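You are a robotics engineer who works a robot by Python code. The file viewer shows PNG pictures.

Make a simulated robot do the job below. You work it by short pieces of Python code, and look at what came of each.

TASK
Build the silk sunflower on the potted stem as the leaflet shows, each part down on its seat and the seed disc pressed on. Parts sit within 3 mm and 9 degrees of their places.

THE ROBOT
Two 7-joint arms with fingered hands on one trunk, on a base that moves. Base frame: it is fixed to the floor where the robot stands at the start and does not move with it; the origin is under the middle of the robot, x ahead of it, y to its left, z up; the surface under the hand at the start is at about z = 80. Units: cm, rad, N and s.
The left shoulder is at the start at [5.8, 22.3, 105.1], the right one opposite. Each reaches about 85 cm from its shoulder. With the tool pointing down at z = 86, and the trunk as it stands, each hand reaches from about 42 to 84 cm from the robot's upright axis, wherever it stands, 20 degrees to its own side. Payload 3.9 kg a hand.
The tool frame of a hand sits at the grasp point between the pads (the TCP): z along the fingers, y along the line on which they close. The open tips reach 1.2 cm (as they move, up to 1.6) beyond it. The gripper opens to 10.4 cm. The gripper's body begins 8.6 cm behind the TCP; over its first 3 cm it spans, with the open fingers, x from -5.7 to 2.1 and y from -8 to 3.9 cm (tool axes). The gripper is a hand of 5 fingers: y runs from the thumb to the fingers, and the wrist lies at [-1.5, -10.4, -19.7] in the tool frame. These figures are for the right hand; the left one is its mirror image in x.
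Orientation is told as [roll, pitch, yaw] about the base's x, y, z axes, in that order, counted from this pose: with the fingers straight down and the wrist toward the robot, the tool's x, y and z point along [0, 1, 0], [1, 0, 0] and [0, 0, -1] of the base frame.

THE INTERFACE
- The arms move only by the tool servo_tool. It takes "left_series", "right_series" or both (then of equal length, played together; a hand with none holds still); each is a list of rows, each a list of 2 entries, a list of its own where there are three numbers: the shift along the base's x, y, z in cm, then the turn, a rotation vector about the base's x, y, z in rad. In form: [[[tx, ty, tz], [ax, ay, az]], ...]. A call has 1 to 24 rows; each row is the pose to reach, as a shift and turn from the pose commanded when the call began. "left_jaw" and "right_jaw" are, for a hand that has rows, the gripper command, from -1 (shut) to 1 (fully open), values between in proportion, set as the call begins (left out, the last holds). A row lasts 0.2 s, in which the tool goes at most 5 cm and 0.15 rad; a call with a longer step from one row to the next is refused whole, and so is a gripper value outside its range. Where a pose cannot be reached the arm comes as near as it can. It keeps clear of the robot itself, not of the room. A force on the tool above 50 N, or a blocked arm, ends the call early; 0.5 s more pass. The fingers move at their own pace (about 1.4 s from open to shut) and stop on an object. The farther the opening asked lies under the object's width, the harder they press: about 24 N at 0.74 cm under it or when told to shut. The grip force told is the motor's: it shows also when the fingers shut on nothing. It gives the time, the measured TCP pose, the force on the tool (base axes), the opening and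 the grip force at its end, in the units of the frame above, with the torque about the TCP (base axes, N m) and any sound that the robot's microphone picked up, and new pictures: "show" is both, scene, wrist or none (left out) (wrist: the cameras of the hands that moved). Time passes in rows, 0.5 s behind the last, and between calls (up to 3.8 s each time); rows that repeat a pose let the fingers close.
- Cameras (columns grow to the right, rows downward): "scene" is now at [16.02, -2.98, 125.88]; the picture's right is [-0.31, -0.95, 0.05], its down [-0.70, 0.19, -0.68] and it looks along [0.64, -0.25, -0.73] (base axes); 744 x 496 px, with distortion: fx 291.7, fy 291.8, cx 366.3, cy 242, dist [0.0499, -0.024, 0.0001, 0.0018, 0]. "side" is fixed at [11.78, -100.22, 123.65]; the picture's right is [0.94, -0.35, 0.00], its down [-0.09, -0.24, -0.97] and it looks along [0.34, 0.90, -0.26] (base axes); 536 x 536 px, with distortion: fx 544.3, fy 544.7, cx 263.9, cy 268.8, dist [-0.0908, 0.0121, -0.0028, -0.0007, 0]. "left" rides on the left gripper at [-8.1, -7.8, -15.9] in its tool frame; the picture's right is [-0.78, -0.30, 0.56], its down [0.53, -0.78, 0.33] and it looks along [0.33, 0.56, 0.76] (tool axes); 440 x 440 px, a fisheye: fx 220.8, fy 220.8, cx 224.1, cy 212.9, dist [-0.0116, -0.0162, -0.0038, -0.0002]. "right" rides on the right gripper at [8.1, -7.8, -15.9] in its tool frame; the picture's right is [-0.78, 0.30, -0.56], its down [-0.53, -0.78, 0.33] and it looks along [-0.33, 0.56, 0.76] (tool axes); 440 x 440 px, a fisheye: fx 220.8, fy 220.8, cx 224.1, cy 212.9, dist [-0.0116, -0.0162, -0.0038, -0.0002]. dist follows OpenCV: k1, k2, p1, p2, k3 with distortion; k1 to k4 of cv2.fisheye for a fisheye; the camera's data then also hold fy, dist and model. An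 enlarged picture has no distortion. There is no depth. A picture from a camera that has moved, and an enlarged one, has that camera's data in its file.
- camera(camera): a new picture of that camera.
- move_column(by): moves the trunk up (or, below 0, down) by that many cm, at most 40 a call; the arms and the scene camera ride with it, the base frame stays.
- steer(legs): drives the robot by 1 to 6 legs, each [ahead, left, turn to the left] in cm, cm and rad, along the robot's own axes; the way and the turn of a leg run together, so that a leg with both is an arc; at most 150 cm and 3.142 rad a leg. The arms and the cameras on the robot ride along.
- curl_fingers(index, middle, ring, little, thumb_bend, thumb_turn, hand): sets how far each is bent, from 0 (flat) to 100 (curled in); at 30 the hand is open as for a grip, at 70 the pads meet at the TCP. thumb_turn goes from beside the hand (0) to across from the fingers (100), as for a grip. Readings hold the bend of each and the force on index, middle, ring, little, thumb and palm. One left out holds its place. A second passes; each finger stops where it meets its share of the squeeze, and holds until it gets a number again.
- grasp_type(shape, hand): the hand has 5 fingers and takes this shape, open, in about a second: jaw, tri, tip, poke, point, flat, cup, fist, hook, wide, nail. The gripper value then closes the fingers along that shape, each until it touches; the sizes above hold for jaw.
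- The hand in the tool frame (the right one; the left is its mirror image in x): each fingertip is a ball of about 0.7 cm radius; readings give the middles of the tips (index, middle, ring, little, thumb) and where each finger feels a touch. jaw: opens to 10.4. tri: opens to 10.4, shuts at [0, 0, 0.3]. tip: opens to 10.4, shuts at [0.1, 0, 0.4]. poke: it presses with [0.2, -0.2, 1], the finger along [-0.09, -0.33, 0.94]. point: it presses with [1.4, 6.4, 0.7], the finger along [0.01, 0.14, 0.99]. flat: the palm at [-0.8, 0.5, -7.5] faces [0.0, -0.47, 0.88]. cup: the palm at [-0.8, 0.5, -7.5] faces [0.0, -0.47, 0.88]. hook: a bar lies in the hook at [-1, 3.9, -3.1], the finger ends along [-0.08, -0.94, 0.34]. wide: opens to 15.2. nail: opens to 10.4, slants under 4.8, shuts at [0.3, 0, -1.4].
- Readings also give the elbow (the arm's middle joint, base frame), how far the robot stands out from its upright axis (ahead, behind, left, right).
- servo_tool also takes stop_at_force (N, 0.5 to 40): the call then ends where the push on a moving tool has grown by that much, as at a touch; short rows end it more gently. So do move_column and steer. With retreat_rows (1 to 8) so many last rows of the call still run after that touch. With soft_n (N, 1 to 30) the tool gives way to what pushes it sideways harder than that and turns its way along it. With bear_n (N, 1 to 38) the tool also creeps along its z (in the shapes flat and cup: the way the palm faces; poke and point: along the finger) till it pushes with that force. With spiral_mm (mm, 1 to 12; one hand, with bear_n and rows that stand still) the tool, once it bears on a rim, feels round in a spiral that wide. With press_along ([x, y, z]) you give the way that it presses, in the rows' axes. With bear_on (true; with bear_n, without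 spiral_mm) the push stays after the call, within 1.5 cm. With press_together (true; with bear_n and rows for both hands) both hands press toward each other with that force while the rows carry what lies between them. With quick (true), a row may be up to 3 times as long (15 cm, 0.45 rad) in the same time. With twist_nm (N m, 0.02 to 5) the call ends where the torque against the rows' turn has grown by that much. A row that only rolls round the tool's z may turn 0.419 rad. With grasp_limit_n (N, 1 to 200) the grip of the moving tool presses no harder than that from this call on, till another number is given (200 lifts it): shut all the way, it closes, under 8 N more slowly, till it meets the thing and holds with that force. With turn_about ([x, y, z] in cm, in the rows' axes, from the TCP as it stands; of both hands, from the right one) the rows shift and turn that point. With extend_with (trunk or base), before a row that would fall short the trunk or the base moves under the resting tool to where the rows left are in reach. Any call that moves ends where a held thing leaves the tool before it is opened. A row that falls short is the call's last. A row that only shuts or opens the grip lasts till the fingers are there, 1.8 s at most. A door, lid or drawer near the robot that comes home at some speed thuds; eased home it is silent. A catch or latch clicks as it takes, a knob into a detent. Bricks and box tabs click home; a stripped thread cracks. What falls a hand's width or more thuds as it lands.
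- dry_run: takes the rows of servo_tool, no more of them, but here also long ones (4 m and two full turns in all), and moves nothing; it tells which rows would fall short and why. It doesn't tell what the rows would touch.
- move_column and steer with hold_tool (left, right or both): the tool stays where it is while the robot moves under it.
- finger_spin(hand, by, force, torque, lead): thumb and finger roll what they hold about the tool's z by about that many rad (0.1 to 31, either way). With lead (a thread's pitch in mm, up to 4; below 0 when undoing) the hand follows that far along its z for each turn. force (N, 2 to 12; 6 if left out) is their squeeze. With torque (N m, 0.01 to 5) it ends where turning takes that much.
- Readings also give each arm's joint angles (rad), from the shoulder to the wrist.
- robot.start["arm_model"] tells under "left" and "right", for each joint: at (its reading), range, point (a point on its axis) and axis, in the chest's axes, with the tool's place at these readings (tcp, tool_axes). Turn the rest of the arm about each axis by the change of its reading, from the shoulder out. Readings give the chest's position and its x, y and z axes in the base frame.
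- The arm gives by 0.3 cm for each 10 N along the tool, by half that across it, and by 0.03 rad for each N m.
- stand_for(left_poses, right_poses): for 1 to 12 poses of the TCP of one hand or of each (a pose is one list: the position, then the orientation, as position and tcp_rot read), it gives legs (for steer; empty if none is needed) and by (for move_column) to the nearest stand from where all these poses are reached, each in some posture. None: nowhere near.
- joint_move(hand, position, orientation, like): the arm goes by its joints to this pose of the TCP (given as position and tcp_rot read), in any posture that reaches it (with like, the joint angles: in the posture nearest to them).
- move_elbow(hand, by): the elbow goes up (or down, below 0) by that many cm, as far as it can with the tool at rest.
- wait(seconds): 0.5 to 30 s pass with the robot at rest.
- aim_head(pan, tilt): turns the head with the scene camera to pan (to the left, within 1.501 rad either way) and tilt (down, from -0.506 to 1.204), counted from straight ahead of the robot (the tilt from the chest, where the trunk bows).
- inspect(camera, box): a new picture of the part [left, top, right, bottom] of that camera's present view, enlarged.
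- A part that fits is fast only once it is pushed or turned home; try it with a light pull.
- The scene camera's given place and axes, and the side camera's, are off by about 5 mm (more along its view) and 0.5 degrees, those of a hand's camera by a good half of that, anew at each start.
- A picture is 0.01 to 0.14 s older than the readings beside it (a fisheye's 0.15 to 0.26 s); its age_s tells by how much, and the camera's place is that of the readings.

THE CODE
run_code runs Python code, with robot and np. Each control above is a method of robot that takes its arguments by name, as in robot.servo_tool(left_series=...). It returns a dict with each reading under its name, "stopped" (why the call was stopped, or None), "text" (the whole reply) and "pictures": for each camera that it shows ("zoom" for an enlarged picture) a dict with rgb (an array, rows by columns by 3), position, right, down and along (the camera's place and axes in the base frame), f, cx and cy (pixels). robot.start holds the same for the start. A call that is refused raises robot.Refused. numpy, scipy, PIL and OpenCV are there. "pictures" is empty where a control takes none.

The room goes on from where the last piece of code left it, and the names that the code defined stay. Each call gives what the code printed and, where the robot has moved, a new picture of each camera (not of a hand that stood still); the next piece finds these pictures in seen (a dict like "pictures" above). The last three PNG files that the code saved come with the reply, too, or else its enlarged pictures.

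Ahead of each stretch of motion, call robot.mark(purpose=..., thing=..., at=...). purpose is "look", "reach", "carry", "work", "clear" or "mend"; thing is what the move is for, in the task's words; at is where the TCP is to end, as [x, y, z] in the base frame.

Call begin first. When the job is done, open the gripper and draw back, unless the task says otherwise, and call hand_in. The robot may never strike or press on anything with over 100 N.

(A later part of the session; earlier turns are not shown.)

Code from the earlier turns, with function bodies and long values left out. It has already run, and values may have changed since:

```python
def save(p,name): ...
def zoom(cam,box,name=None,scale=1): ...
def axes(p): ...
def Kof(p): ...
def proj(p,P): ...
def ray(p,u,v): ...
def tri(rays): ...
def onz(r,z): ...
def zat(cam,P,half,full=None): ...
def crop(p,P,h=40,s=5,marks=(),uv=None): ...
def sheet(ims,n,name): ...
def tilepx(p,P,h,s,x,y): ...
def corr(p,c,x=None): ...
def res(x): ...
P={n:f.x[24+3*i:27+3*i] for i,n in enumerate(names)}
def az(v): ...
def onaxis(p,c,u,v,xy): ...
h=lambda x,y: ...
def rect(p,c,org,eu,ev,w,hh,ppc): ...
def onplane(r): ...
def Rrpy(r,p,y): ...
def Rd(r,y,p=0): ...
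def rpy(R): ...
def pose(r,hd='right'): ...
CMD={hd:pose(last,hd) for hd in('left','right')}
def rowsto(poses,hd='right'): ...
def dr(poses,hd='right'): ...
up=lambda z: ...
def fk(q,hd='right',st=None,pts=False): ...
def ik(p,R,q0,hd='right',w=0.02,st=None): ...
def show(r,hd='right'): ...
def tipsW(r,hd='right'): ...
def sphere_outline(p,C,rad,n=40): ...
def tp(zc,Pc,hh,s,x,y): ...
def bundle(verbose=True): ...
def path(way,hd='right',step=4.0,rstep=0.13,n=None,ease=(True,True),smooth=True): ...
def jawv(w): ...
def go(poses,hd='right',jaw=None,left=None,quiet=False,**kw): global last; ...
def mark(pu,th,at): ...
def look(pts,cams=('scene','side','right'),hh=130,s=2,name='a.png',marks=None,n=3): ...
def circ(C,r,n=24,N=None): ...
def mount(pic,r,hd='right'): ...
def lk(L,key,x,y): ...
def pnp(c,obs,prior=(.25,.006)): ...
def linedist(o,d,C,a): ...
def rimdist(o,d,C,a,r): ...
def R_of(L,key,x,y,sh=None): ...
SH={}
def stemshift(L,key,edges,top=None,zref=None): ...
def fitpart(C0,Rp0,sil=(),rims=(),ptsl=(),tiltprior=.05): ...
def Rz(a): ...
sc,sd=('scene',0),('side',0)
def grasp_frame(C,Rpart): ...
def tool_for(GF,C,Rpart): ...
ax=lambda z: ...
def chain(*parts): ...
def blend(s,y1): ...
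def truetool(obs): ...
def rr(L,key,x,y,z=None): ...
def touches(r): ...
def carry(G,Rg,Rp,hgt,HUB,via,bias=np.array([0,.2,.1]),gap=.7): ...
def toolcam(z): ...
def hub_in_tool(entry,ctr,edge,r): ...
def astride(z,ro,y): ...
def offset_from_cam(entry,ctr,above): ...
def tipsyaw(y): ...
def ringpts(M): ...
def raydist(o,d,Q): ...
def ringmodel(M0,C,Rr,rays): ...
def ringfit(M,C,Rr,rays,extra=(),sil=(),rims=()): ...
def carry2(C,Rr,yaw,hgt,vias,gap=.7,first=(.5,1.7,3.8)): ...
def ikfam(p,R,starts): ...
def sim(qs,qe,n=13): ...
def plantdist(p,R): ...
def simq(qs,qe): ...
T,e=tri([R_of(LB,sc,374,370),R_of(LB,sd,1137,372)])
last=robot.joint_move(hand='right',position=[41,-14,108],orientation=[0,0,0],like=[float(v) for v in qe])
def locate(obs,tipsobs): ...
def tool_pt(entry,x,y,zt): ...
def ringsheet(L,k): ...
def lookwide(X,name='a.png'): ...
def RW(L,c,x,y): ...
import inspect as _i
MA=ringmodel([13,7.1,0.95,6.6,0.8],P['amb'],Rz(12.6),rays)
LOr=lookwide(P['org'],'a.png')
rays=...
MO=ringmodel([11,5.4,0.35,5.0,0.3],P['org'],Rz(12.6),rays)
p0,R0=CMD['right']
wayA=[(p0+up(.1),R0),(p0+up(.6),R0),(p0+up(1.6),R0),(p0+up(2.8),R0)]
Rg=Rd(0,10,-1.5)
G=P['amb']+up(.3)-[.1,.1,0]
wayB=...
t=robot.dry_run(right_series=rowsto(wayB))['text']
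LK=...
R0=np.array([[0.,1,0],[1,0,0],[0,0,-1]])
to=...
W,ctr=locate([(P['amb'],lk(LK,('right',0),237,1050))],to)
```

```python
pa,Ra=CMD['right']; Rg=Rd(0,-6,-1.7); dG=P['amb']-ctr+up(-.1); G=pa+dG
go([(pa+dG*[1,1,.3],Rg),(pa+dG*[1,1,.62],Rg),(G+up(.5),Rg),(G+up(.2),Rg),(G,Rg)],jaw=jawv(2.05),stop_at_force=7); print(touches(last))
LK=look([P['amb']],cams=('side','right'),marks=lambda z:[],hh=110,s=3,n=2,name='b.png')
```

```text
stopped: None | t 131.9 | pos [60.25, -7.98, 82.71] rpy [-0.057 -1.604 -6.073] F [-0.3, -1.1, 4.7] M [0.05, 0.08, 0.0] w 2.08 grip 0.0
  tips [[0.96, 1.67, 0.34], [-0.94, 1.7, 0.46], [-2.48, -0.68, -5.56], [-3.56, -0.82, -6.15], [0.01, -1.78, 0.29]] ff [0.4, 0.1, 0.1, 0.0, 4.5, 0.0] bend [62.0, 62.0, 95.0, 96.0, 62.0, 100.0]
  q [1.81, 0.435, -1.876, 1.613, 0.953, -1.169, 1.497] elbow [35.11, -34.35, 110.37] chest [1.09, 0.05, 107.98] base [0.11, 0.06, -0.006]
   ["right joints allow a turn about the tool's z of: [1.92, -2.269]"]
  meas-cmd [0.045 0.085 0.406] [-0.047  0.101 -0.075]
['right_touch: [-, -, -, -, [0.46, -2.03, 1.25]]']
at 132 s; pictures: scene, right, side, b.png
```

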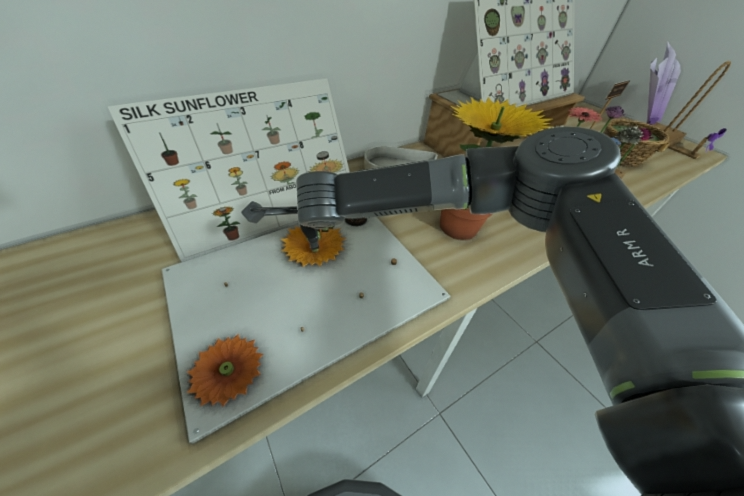

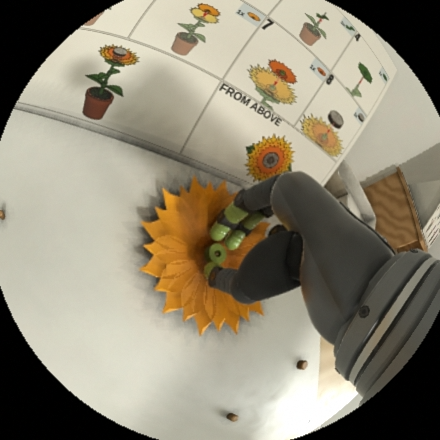

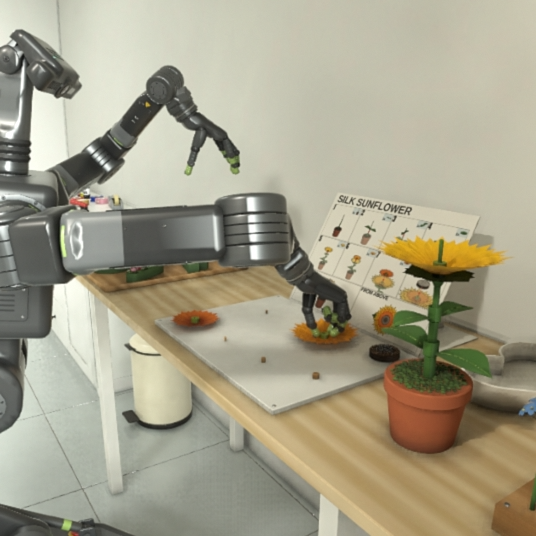

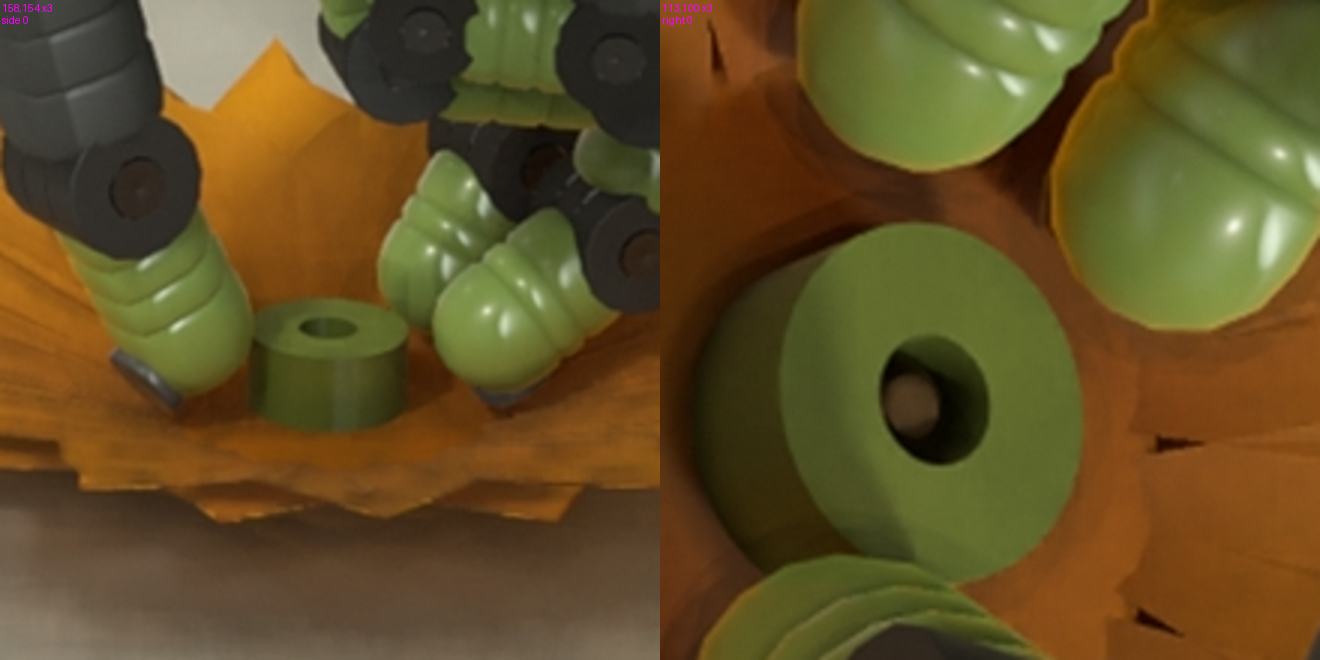

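```python
Rg=Rd(0,-6,-.5); ey=Rg[:,1]*[1,1,0]
go([(G+up(.06),Rg)],jaw=-1,grasp_limit_n=1.8); print(touches(last))
ff=last['right_finger forces']
LK=look([P['amb']],cams=('side','right'),marks=lambda z:[],hh=110,s=3,n=2,name='b.png')
```

```text
stopped: None | t 132.8 | pos [60.27, -7.97, 82.68] rpy [ 0.172 -0.573 -6.073] F [0.9, 0.2, 3.3] M [0.04, 0.06, -0.05] w 0.71 grip 2.0
  tips [[0.88, 1.17, 0.44], [-0.79, 1.25, 0.51], [-2.48, -0.68, -5.56], [-3.56, -0.82, -6.15], [-0.04, -1.43, 0.39]] ff [1.6, 0.8, 0.0, 0.0, 4.8, 0.1] bend [66.0, 65.0, 95.0, 96.0, 67.0, 100.0]
  q [1.81, 0.435, -1.871, 1.599, 0.977, -1.166, 1.478] elbow [35.39, -34.27, 109.81] chest [1.12, 0.04, 107.97] base [0.11, 0.06, -0.006]
   ["right joints allow a turn about the tool's z of: [1.745, -2.269]"]
  meas-cmd [0.065 0.095 0.316] [ 0.163 -0.091 -0.072]
['right_touch: [[0.56, 0.67, 0.57], [-0.39, 0.79, 0.61], -, -, [0.08, -1.34, 0.98]]']
at 133 s; pictures: scene, right, side, b.png
```

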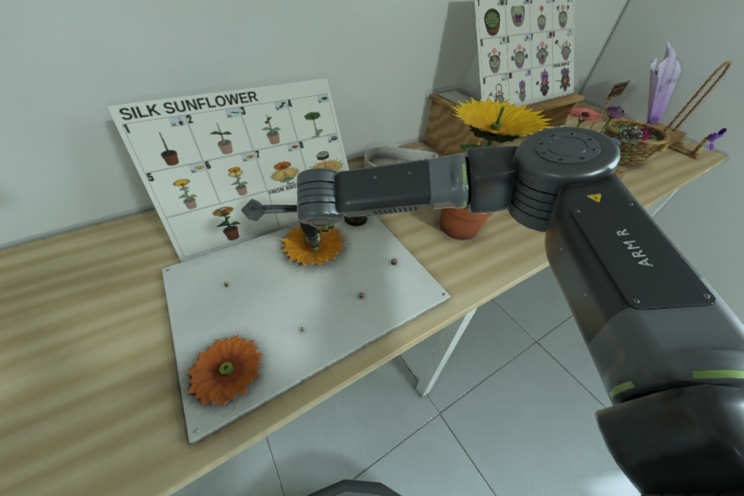

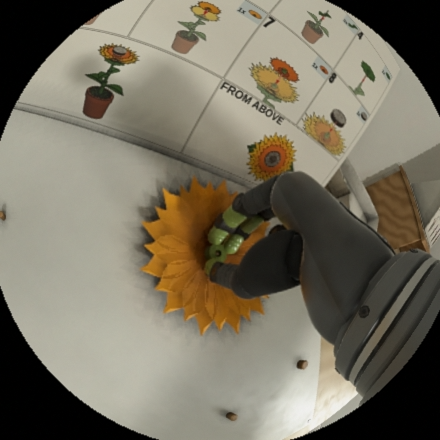

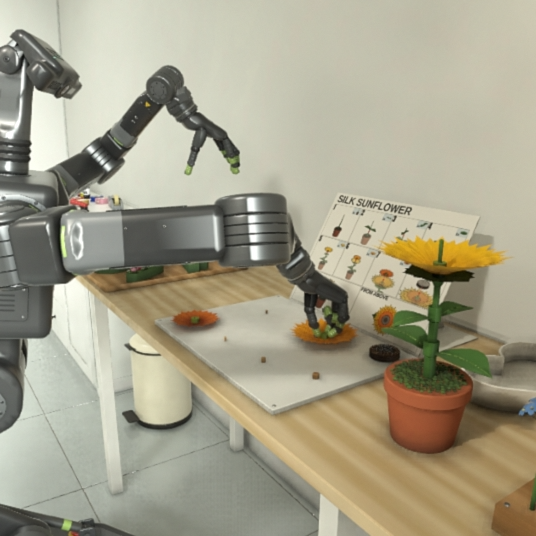

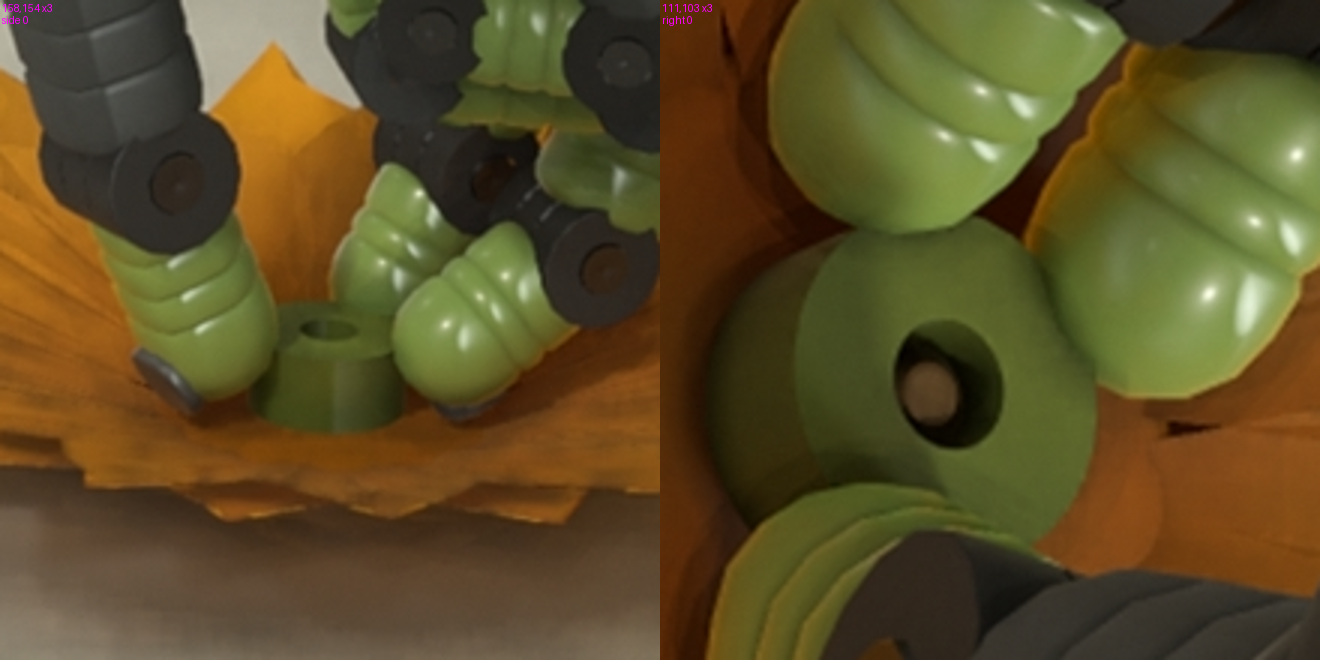

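```python
mark('carry','amber petal ring',ax(107.8))
go([(G+up(.18),Rg),(G+up(.28),Rg),(G+up(.38),Rg),(G+up(.6),Rg),(G+up(.9),Rg)]); print(touches(last))
LK=look([P['amb']+up(.5)],cams=('side','right'),marks=lambda z:[],hh=110,s=3,n=2,name='b.png')
LA=lookwide(P['amb']+up(.5))
```

```text
stopped: None | t 134.1 | pos [60.26, -8.03, 83.32] rpy [ 0.172 -0.573 -6.073] F [-0.6, -0.2, 0.1] M [-0.03, -0.01, 0.02] w 1.08 grip 1.6
  tips [[0.84, 1.23, 0.44], [-0.85, 1.16, 0.42], [-2.53, -0.72, -5.85], [-3.59, -0.74, -6.36], [0.0, -1.39, 0.34]] ff [0.7, 1.3, 0.0, 0.1, 1.8, 0.0] bend [66.0, 66.0, 97.0, 98.0, 66.0, 100.0]
  q [1.819, 0.44, -1.862, 1.607, 0.988, -1.175, 1.471] elbow [35.37, -34.39, 110.37] chest [1.18, 0.11, 107.94] base [0.11, 0.06, -0.006]
   ["right joints allow a turn about the tool's z of: [1.745, -2.269]"]
  meas-cmd [0.055 0.035 0.116] [ 0.163 -0.091 -0.072]
['right_touch: [[0.53, 0.81, 0.53], [-0.34, 0.82, 0.43], -, -, [0.02, -0.68, 0.48]]']
at 134 s; pictures: scene, right, side, b.png, a.png
```

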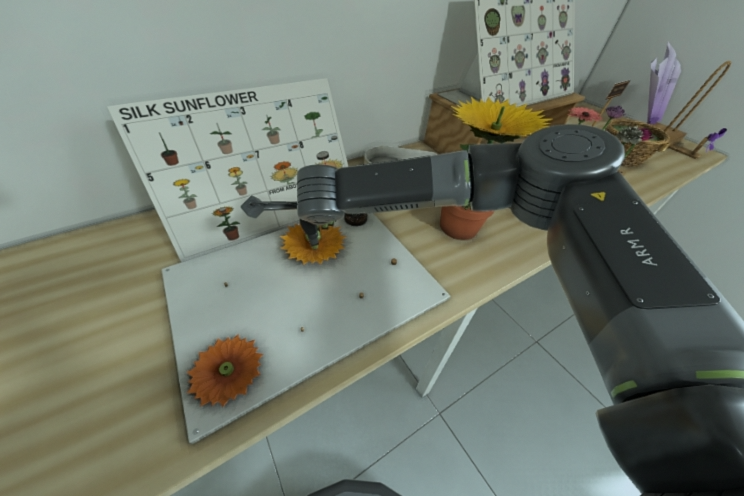

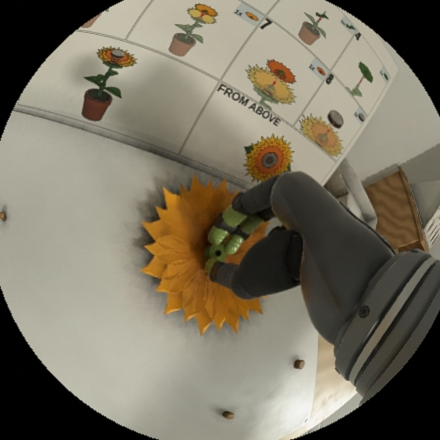

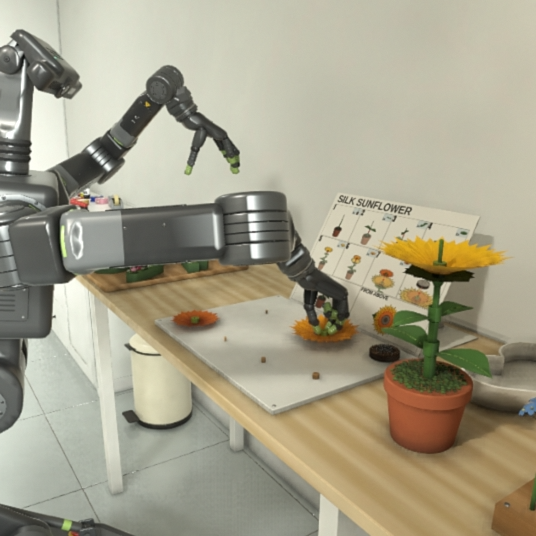

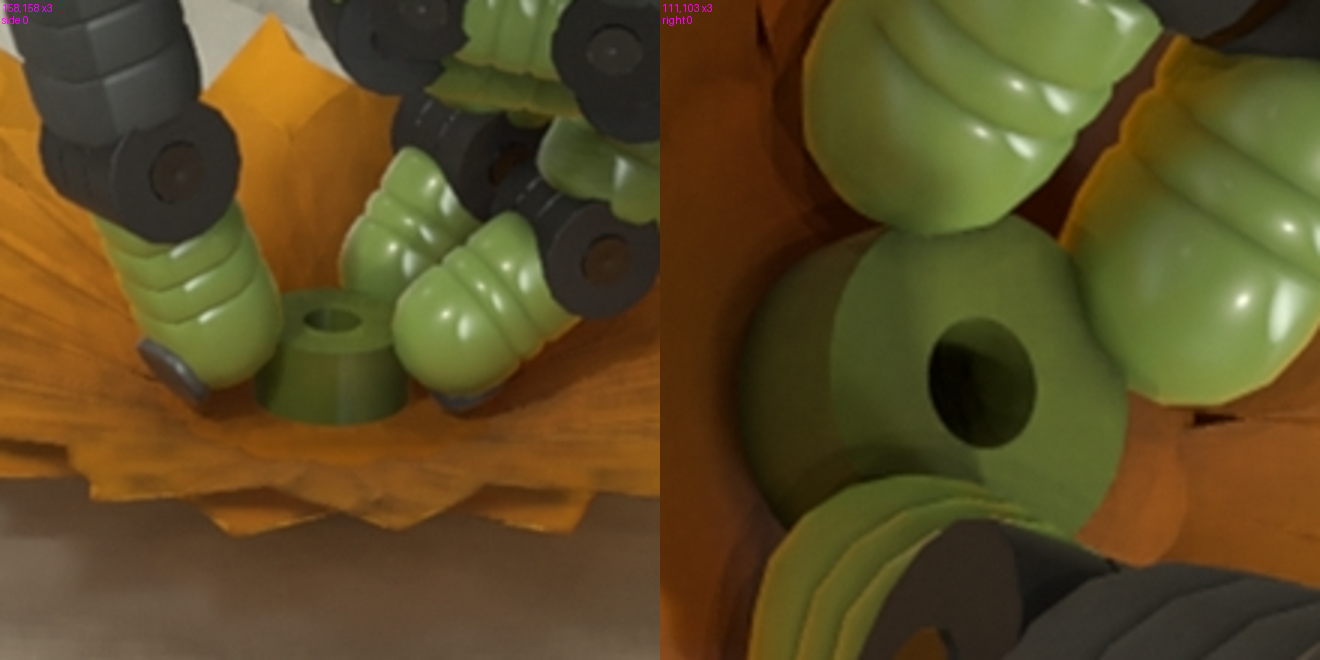

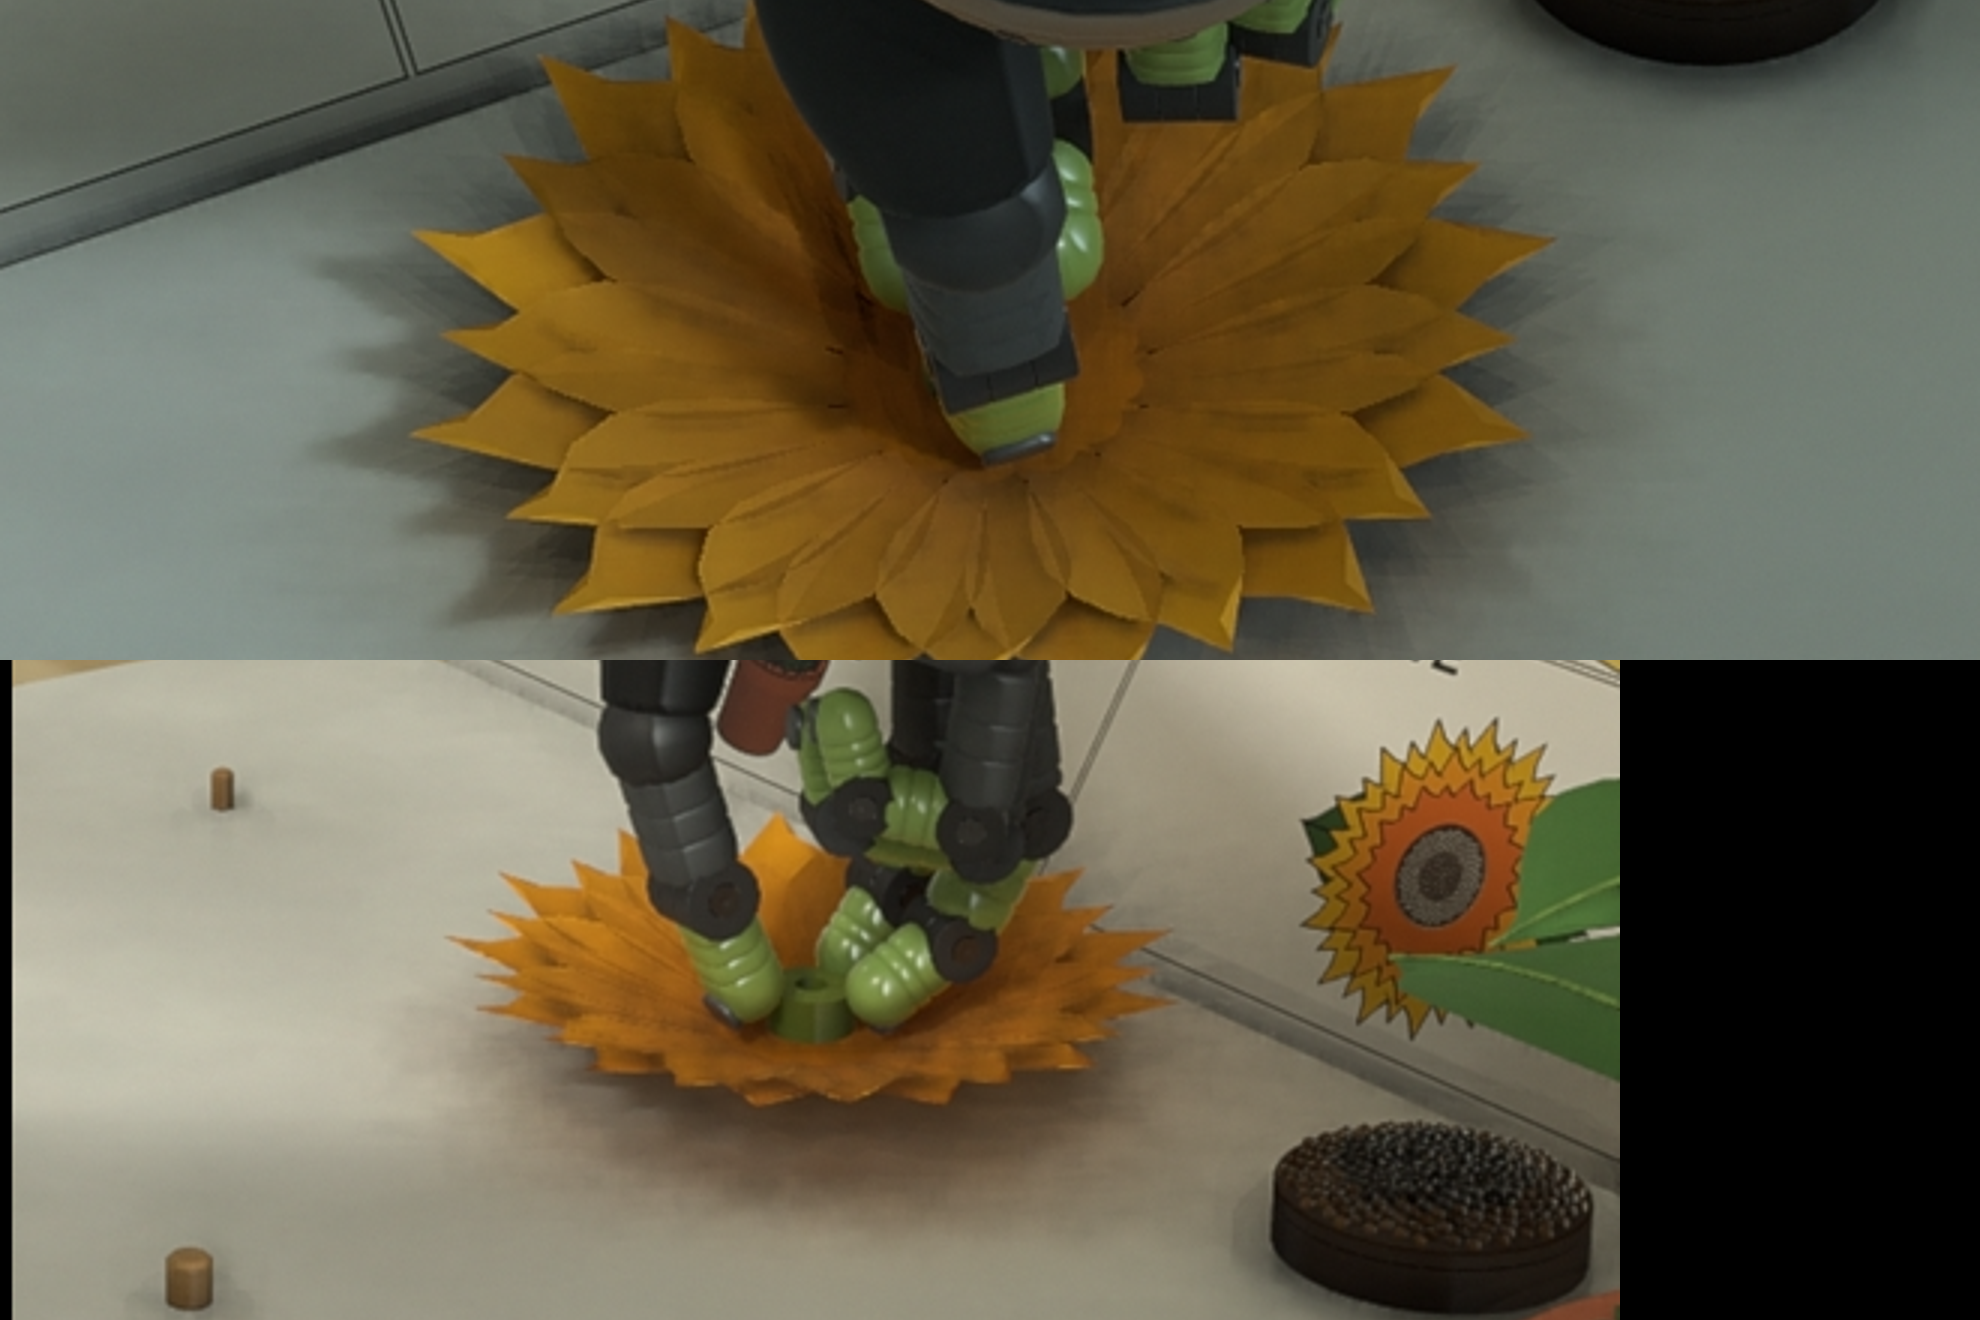

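```python
SH.clear()
rays=[RW(LA,'scene',x,y) for x,y in [(667,15),(540,55),(503,154),(410,231),(440,333),(410,436),(505,517),(552,614),(696,651),(1455,65),(1479,162),(1558,238),(1515,339),(1532,436),(1432,519),(1375,613),(1232,652)]]
rays+=[RW(LA,'side',x,y) for x,y in [(779,813),(618,830),(571,860),(499,872),(487,910),(445,936),(474,975),(472,1008),(1084,869),(1114,905),(1172,930),(1153,967),(1174,1001)]]
C,Rr=ringfit(MA,P['amb']+up(.55),Rz(12.6),rays,[(R_of(LK,sd,332,320),[0,0,0])])
way,H,GF=carry2(C,Rr,15.3,1.15,[([60.1,-9.3,92],.1),([59.7,-14.5,103],.4),([59.1,-24,111.2],.75)],gap=.65,first=(.5,1.6))
t=robot.dry_run(right_series=rowsto(way))['text']; print(len(way),t)
for p_,R_ in way: print(p_,np.degrees(rpy(R_)).round(1))
tilt=np.degrees(np.arccos(Rr[2,2]))
if t.startswith('every') and tilt<5:
    go(way); print(touches(last))
    LA=lookwide(T+up(2.0))
    LB=look([T+up(.9)],cams=('scene','side'),marks=lambda z:[],hh=95,s=4,n=2,name='b.png')
```

```text
res [ 0.   -0.03  0.    0.01 -0.04  0.02  0.01 -0.03  0.01  0.03 -0.04  0.03  0.02 -0.04  0.02  0.03 -0.    0.03  0.03 -0.02  0.03  0.01 -0.02  0.01
  0.   -0.02  0.   -0.   -0.01 -0.    0.   -0.02  0.01 -0.04 -0.01 -0.04 -0.   -0.01 -0.   -0.03 -0.   -0.03 -0.03  0.04 -0.03 -0.04  0.02 -0.03
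 -0.03  0.02 -0.03 -0.03  0.   -0.03 -0.03  0.02  0.02 -0.02  0.01  0.    0.   -0.    0.    0.01  0.    0.02  0.   -0.   -0.01 -0.    0.01  0.03
 -0.01  0.01  0.02 -0.04  0.03  0.01 -0.02 -0.   -0.03 -0.02  0.   -0.02  0.03  0.02  0.07 -0.    0.03  0.08 -0.02  0.   -0.02]
top [60.389 -7.999 82.905] axis [-0.032 -0.029  0.999] tilt deg 2.480045416055699 yaw 13.507317693309501
[1, 2, 3, 4, 5, 6, 7, 8, 9, 20, 19, 18, 17, 16, 15, 14, 13, 4, 6, 7, 8, 9, 10, 11, 12, 0, 25, 24, 23, 22]
16 every row is in reach
right fingertips at the last pose, as now bent (base frame): [[59.4, -43.2, 111.0], [59.2, -44.9, 111.0], [57.4, -46.3, 117.3], [57.2, -47.4, 117.9], [56.8, -43.9, 111.1]]
[60.205 -8.065 83.704] [ 0.  -0.5 -6. ]
[60.205 -8.065 84.804] [ 0.  -0.5 -6. ]
[60.158 -8.602 88.828] [-0.1 -0.4 -5.9]
[60.083 -9.508 92.785] [-0.2 -0.3 -5.8]
[ 59.972 -10.884  96.601] [-0.4 -0.2 -5.6]
[ 59.831 -12.713 100.223] [-0.6 -0.  -5.5]
[ 59.668 -14.945 103.609] [-0.8  0.2 -5.3]
[ 59.491 -17.519 106.742] [-1.   0.4 -5.1]
[ 59.3   -20.506 109.48 ] [-1.2  0.5 -4.9]
[ 59.093 -24.13  111.228] [-1.4  0.7 -4.7]
[ 58.916 -28.127 111.919] [-1.6  0.9 -4.5]
[ 58.75  -32.166 112.298] [-1.7  1.  -4.4]
[ 58.543 -36.221 112.301] [-1.8  1.  -4.3]
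[ 58.296 -40.263 112.002] [-1.8  1.1 -4.3]
[ 58.137 -42.877 111.672] [-1.9  1.1 -4.3]
[ 58.068 -44.049 111.348] [-1.9  1.1 -4.2]
stopped: None | t 138.5 | pos [58.09, -43.95, 111.37] rpy [-1.719  1.375 -4.068] F [0.2, 0.2, -0.2] M [-0.02, 0.02, 0.02] w 1.13 grip 2.2
  tips [[0.84, 1.23, 0.44], [-0.85, 1.16, 0.42], [-2.53, -0.62, -5.87], [-3.54, -0.76, -6.44], [0.11, -1.34, 0.31]] ff [0.8, 1.1, 0.1, 0.0, 1.6, 0.0] bend [66.0, 66.0, 97.0, 98.0, 66.0, 100.0]
  q [2.267, 0.997, -1.644, 1.215, 1.518, -1.456, 0.267] elbow [21.75, -48.58, 117.43] chest [1.09, 0.06, 107.72] base [0.11, 0.06, -0.006]
   ["right joints allow a turn about the tool's z of: [1.92, -1.047]"]
  meas-cmd [0.022 0.099 0.022] [0.169 0.235 0.169]
['right_touch: [[0.53, 0.82, 0.42], [-0.3, 0.87, 0.47], -, -, [0.01, -0.71, 0.5]]']
at 139 s; pictures: scene, right, side, a.png, b.png
```

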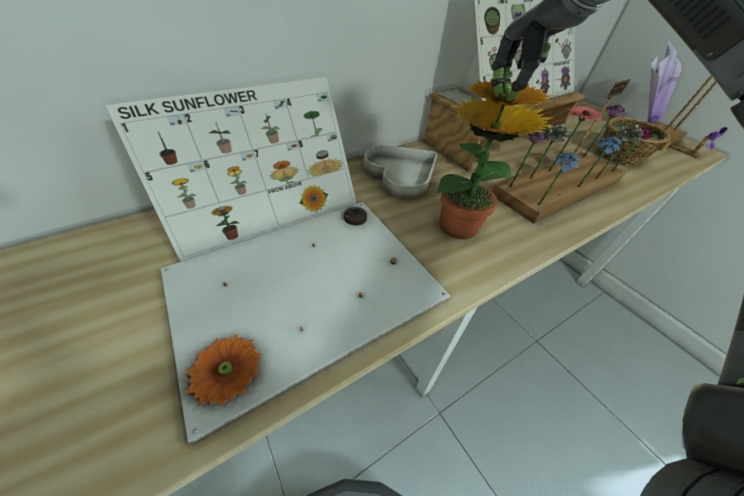

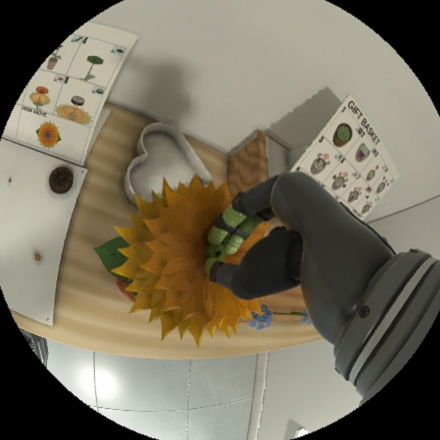

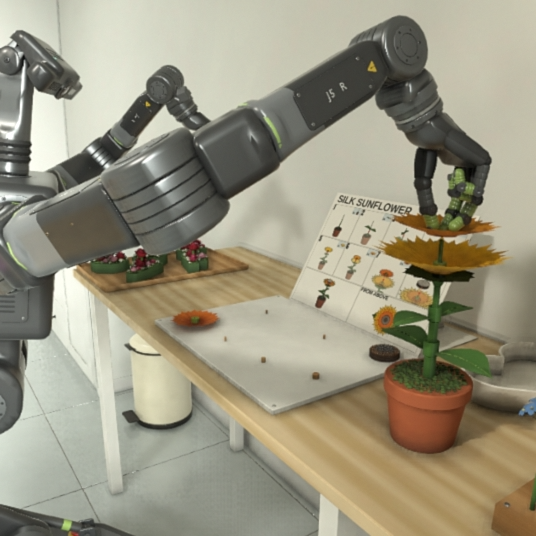

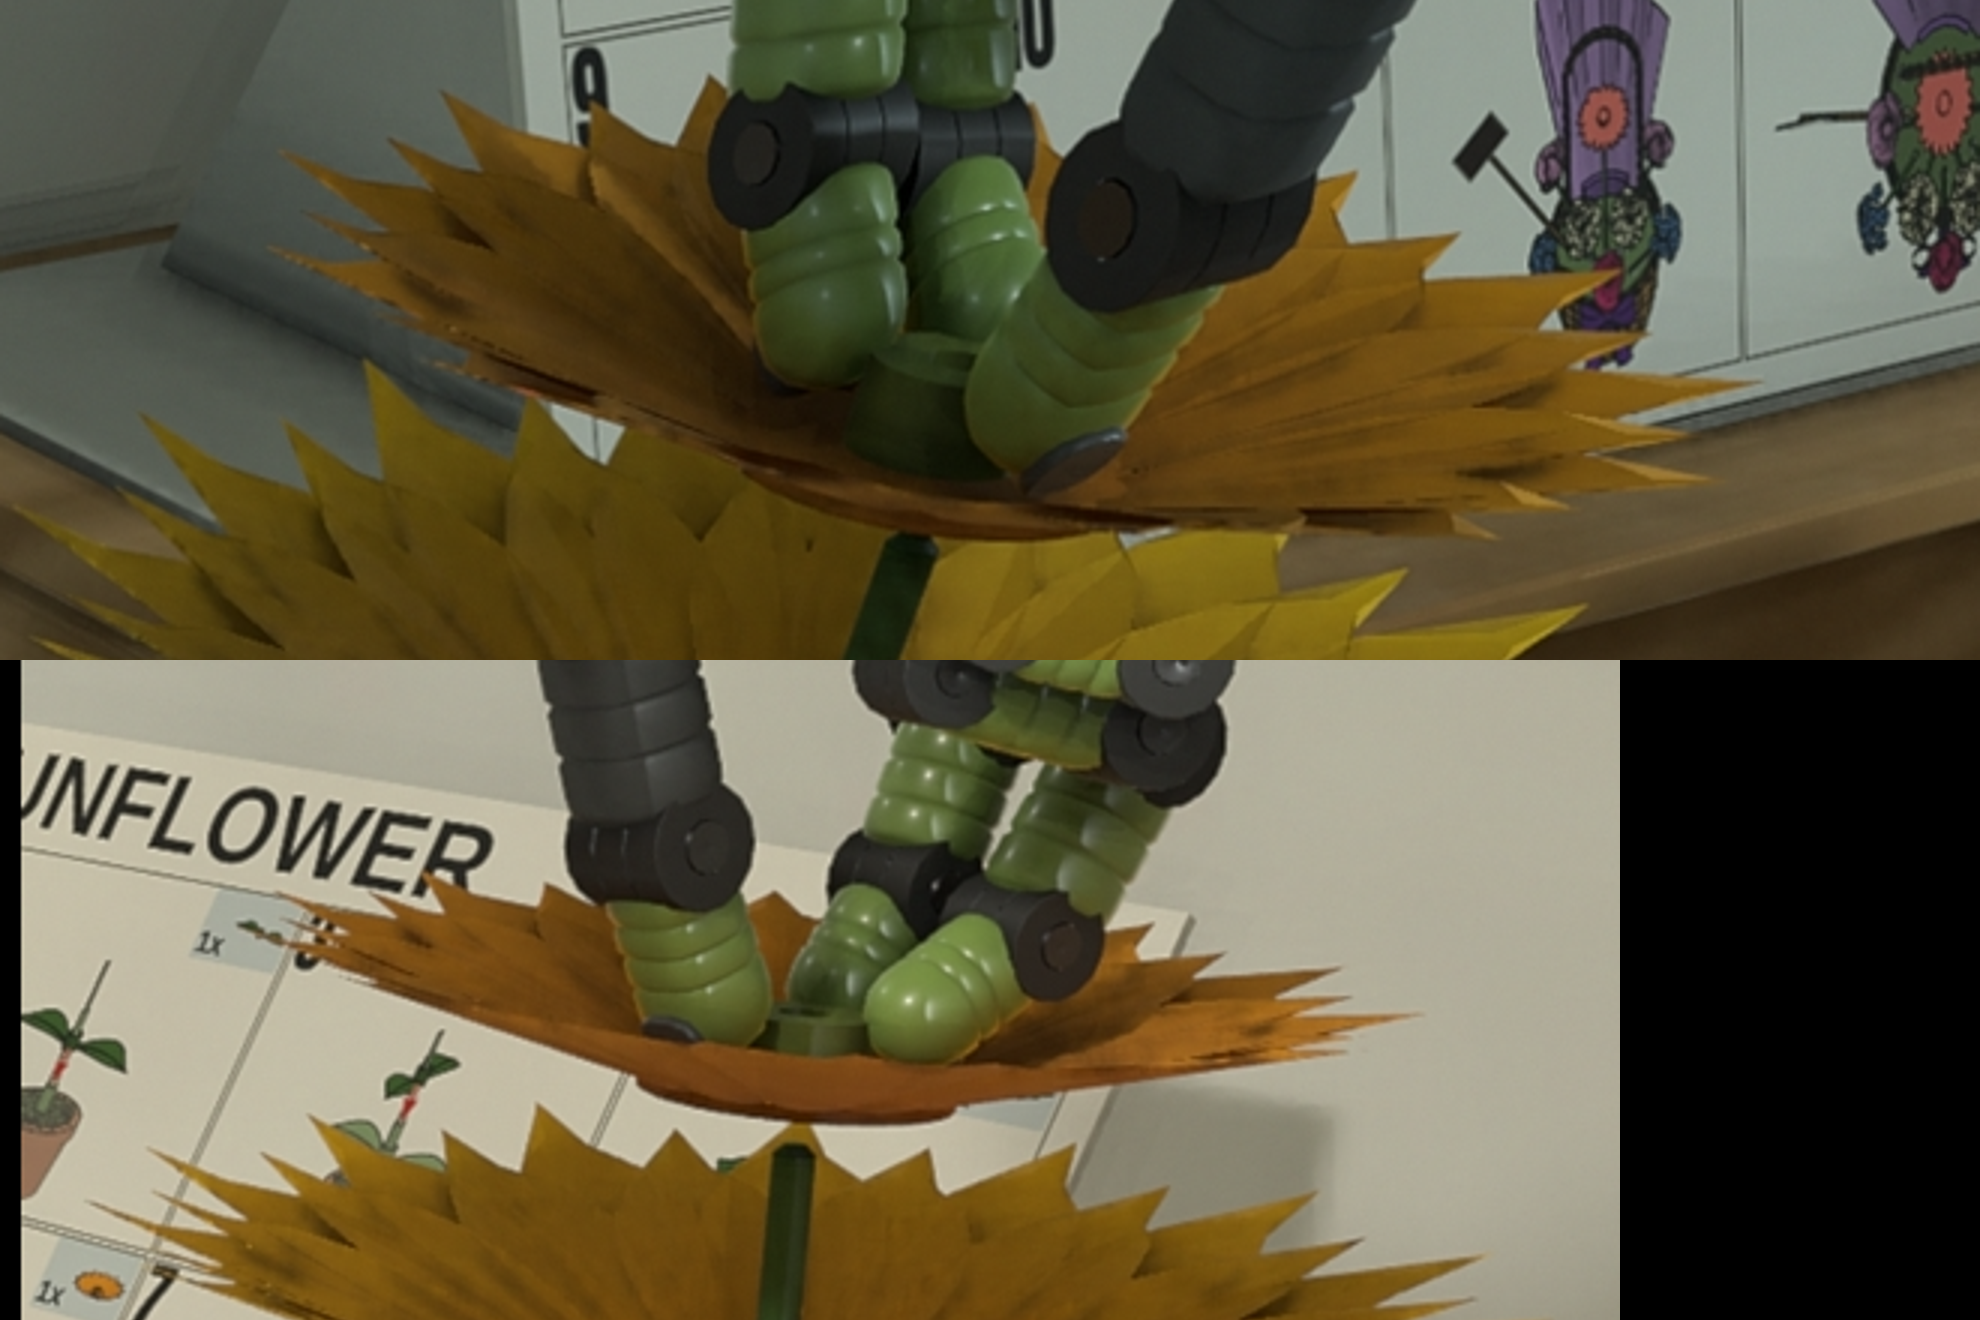

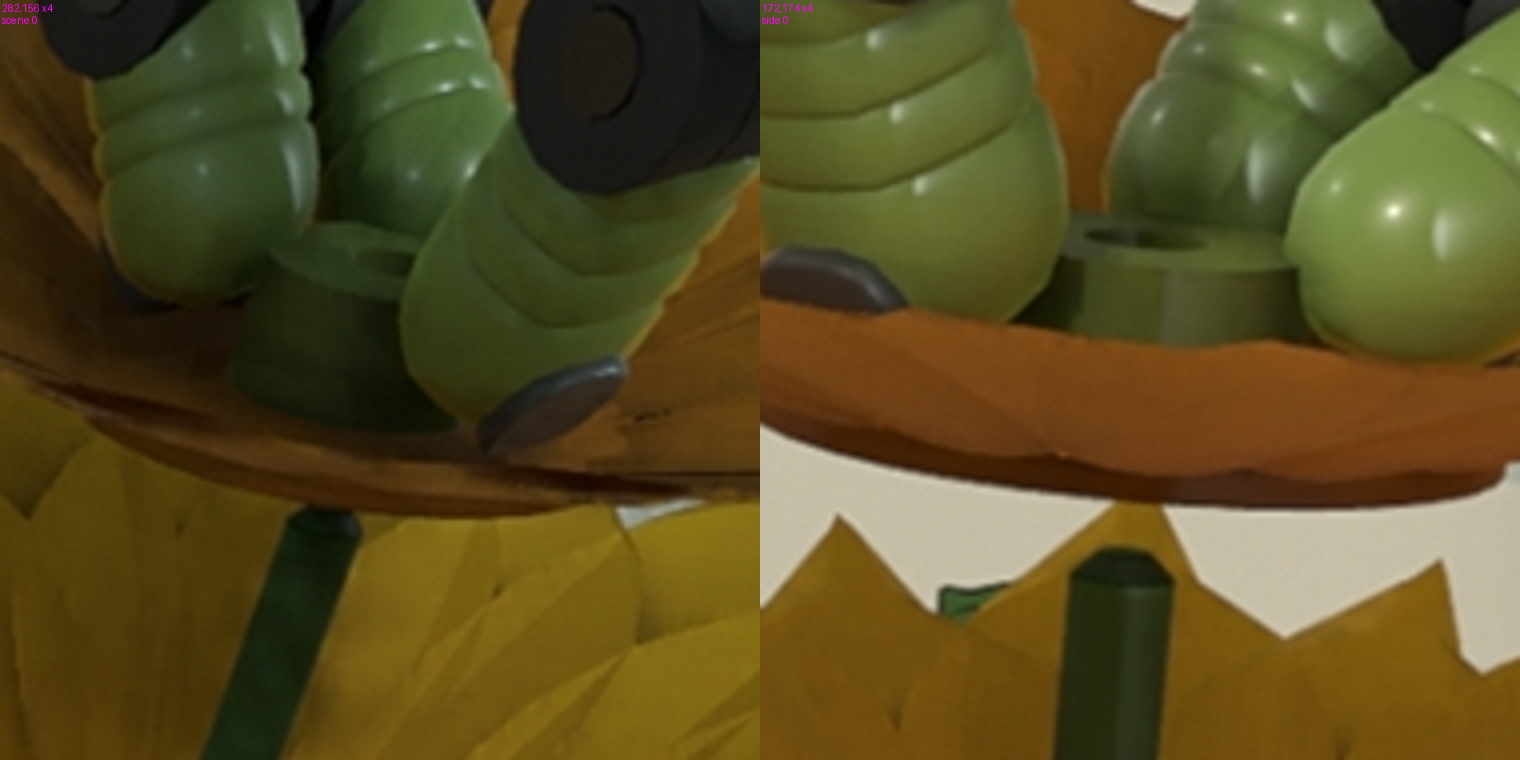

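```python
SH.clear()
stemshift(LB,sc,[(286,525),(203,755),(361,535),(281,755)])
stemshift(LB,sd,[(1070,580),(1174,584),(1056,755),(1160,755)],(1122,549))
rays=[RW(LA,'scene',x,y) for x,y in [(442,89),(389,139),(279,149),(304,211),(268,249),(592,104),(711,74),(1357,171),(1461,233),(1627,269),(1653,332),(1762,382),(1692,436),(1716,481),(1570,508)]]
rays+=[RW(LA,'side',x,y) for x,y in [(777,892),(546,883),(425,872),(375,894),(278,892),(1149,925),(1225,954),(1341,968),(1345,997),(1423,1016)]]
C,Rr=ringfit(MA,T+up(1.8),Rz(15.3),rays,[(R_of(LB,sd,1146,238),[0,0,0]),(R_of(LB,sc,392,263),[0,0,0])])
print(C-T,'bottom',C-1.15*Rr[:,2]-T)
```

```text
shift scene [-0.016 -0.017  0.   ] [np.float64(-0.264), np.float64(-0.268), np.float64(0.265), np.float64(0.268)]
shift side [-0.     0.006  0.024] [np.float64(-0.276), np.float64(0.265), np.float64(-0.265), np.float64(0.276)]
res [-0.02 -0.03  0.02 -0.01 -0.01 -0.01 -0.02 -0.03  0.01 -0.02 -0.02 -0.02 -0.01  0.01 -0.05  0.01  0.01  0.01 -0.01 -0.02  0.01 -0.   -0.    0.01
 -0.01  0.   -0.01 -0.02 -0.   -0.05 -0.02 -0.01 -0.02 -0.01  0.   -0.02  0.03  0.    0.04  0.01 -0.01  0.04 -0.01 -0.01  0.02 -0.    0.    0.
  0.    0.    0.03 -0.   -0.   -0.01 -0.03  0.01 -0.07 -0.03  0.01 -0.05 -0.01  0.02  0.07 -0.01  0.01  0.01 -0.01  0.01  0.03 -0.01  0.03  0.11
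 -0.03  0.03  0.01 -0.   -0.   -0.02 -0.01 -0.01  0.02]
top [ 58.297 -43.813 110.936] axis [ 0.033 -0.002  0.999] tilt deg 1.9005330477105498 yaw 13.497393971566146
[0, 1, 2, 3, 4, 25, 24, 20, 19, 18, 17, 16, 15, 14, 13, 3, 5, 6, 7, 8, 0, 25, 24, 23, 22]
[0.057 0.174 1.695] bottom [0.019 0.177 0.546]
at 139 s; pictures: none, as the robot has not moved
```

```python
GF=grasp_frame(C,Rr)
zs=[110.85,110.65,110.35,110.0,109.6,109.1,108.6,108.1,107.7,107.45,107.3]
yw=np.linspace(13.7,15.3,len(zs))
poses=[tool_for(GF,ax(z),Rz(y)) for z,y in zip(zs,yw)]
mark('carry','amber petal ring',poses[-1][0])
go(poses,stop_at_force=3); print(touches(last))
LA=lookwide(ax(107.3))
```

```text
stopped: None | t 141.5 | pos [58.06, -44.28, 107.74] rpy [-1.719 -0.63  -2.807] F [-0.4, 0.4, 0.1] M [-0.01, 0.03, 0.01] w 1.24 grip 1.6
  tips [[0.84, 1.23, 0.44], [-0.85, 1.16, 0.42], [-2.53, -0.62, -5.87], [-3.54, -0.76, -6.44], [0.03, -1.42, 0.35]] ff [0.6, 1.0, 0.1, 0.0, 1.5, 0.1] bend [66.0, 66.0, 97.0, 98.0, 65.0, 100.0]
  q [2.201, 1.084, -1.637, 1.344, 1.489, -1.36, 0.298] elbow [20.2, -49.99, 115.19] chest [1.09, 0.05, 107.72] base [0.11, 0.06, -0.006]
   ["right joints allow a turn about the tool's z of: [2.094, -1.222]"]
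  meas-cmd [ 0.055 -0.05   0.036] [ 0.143  0.135 -0.377]
['right_touch: [[0.51, 0.78, 0.49], [-0.36, 0.73, 0.46], -, -, [0.06, -0.8, 0.49]]']
at 142 s; pictures: scene, right, side, a.png
```

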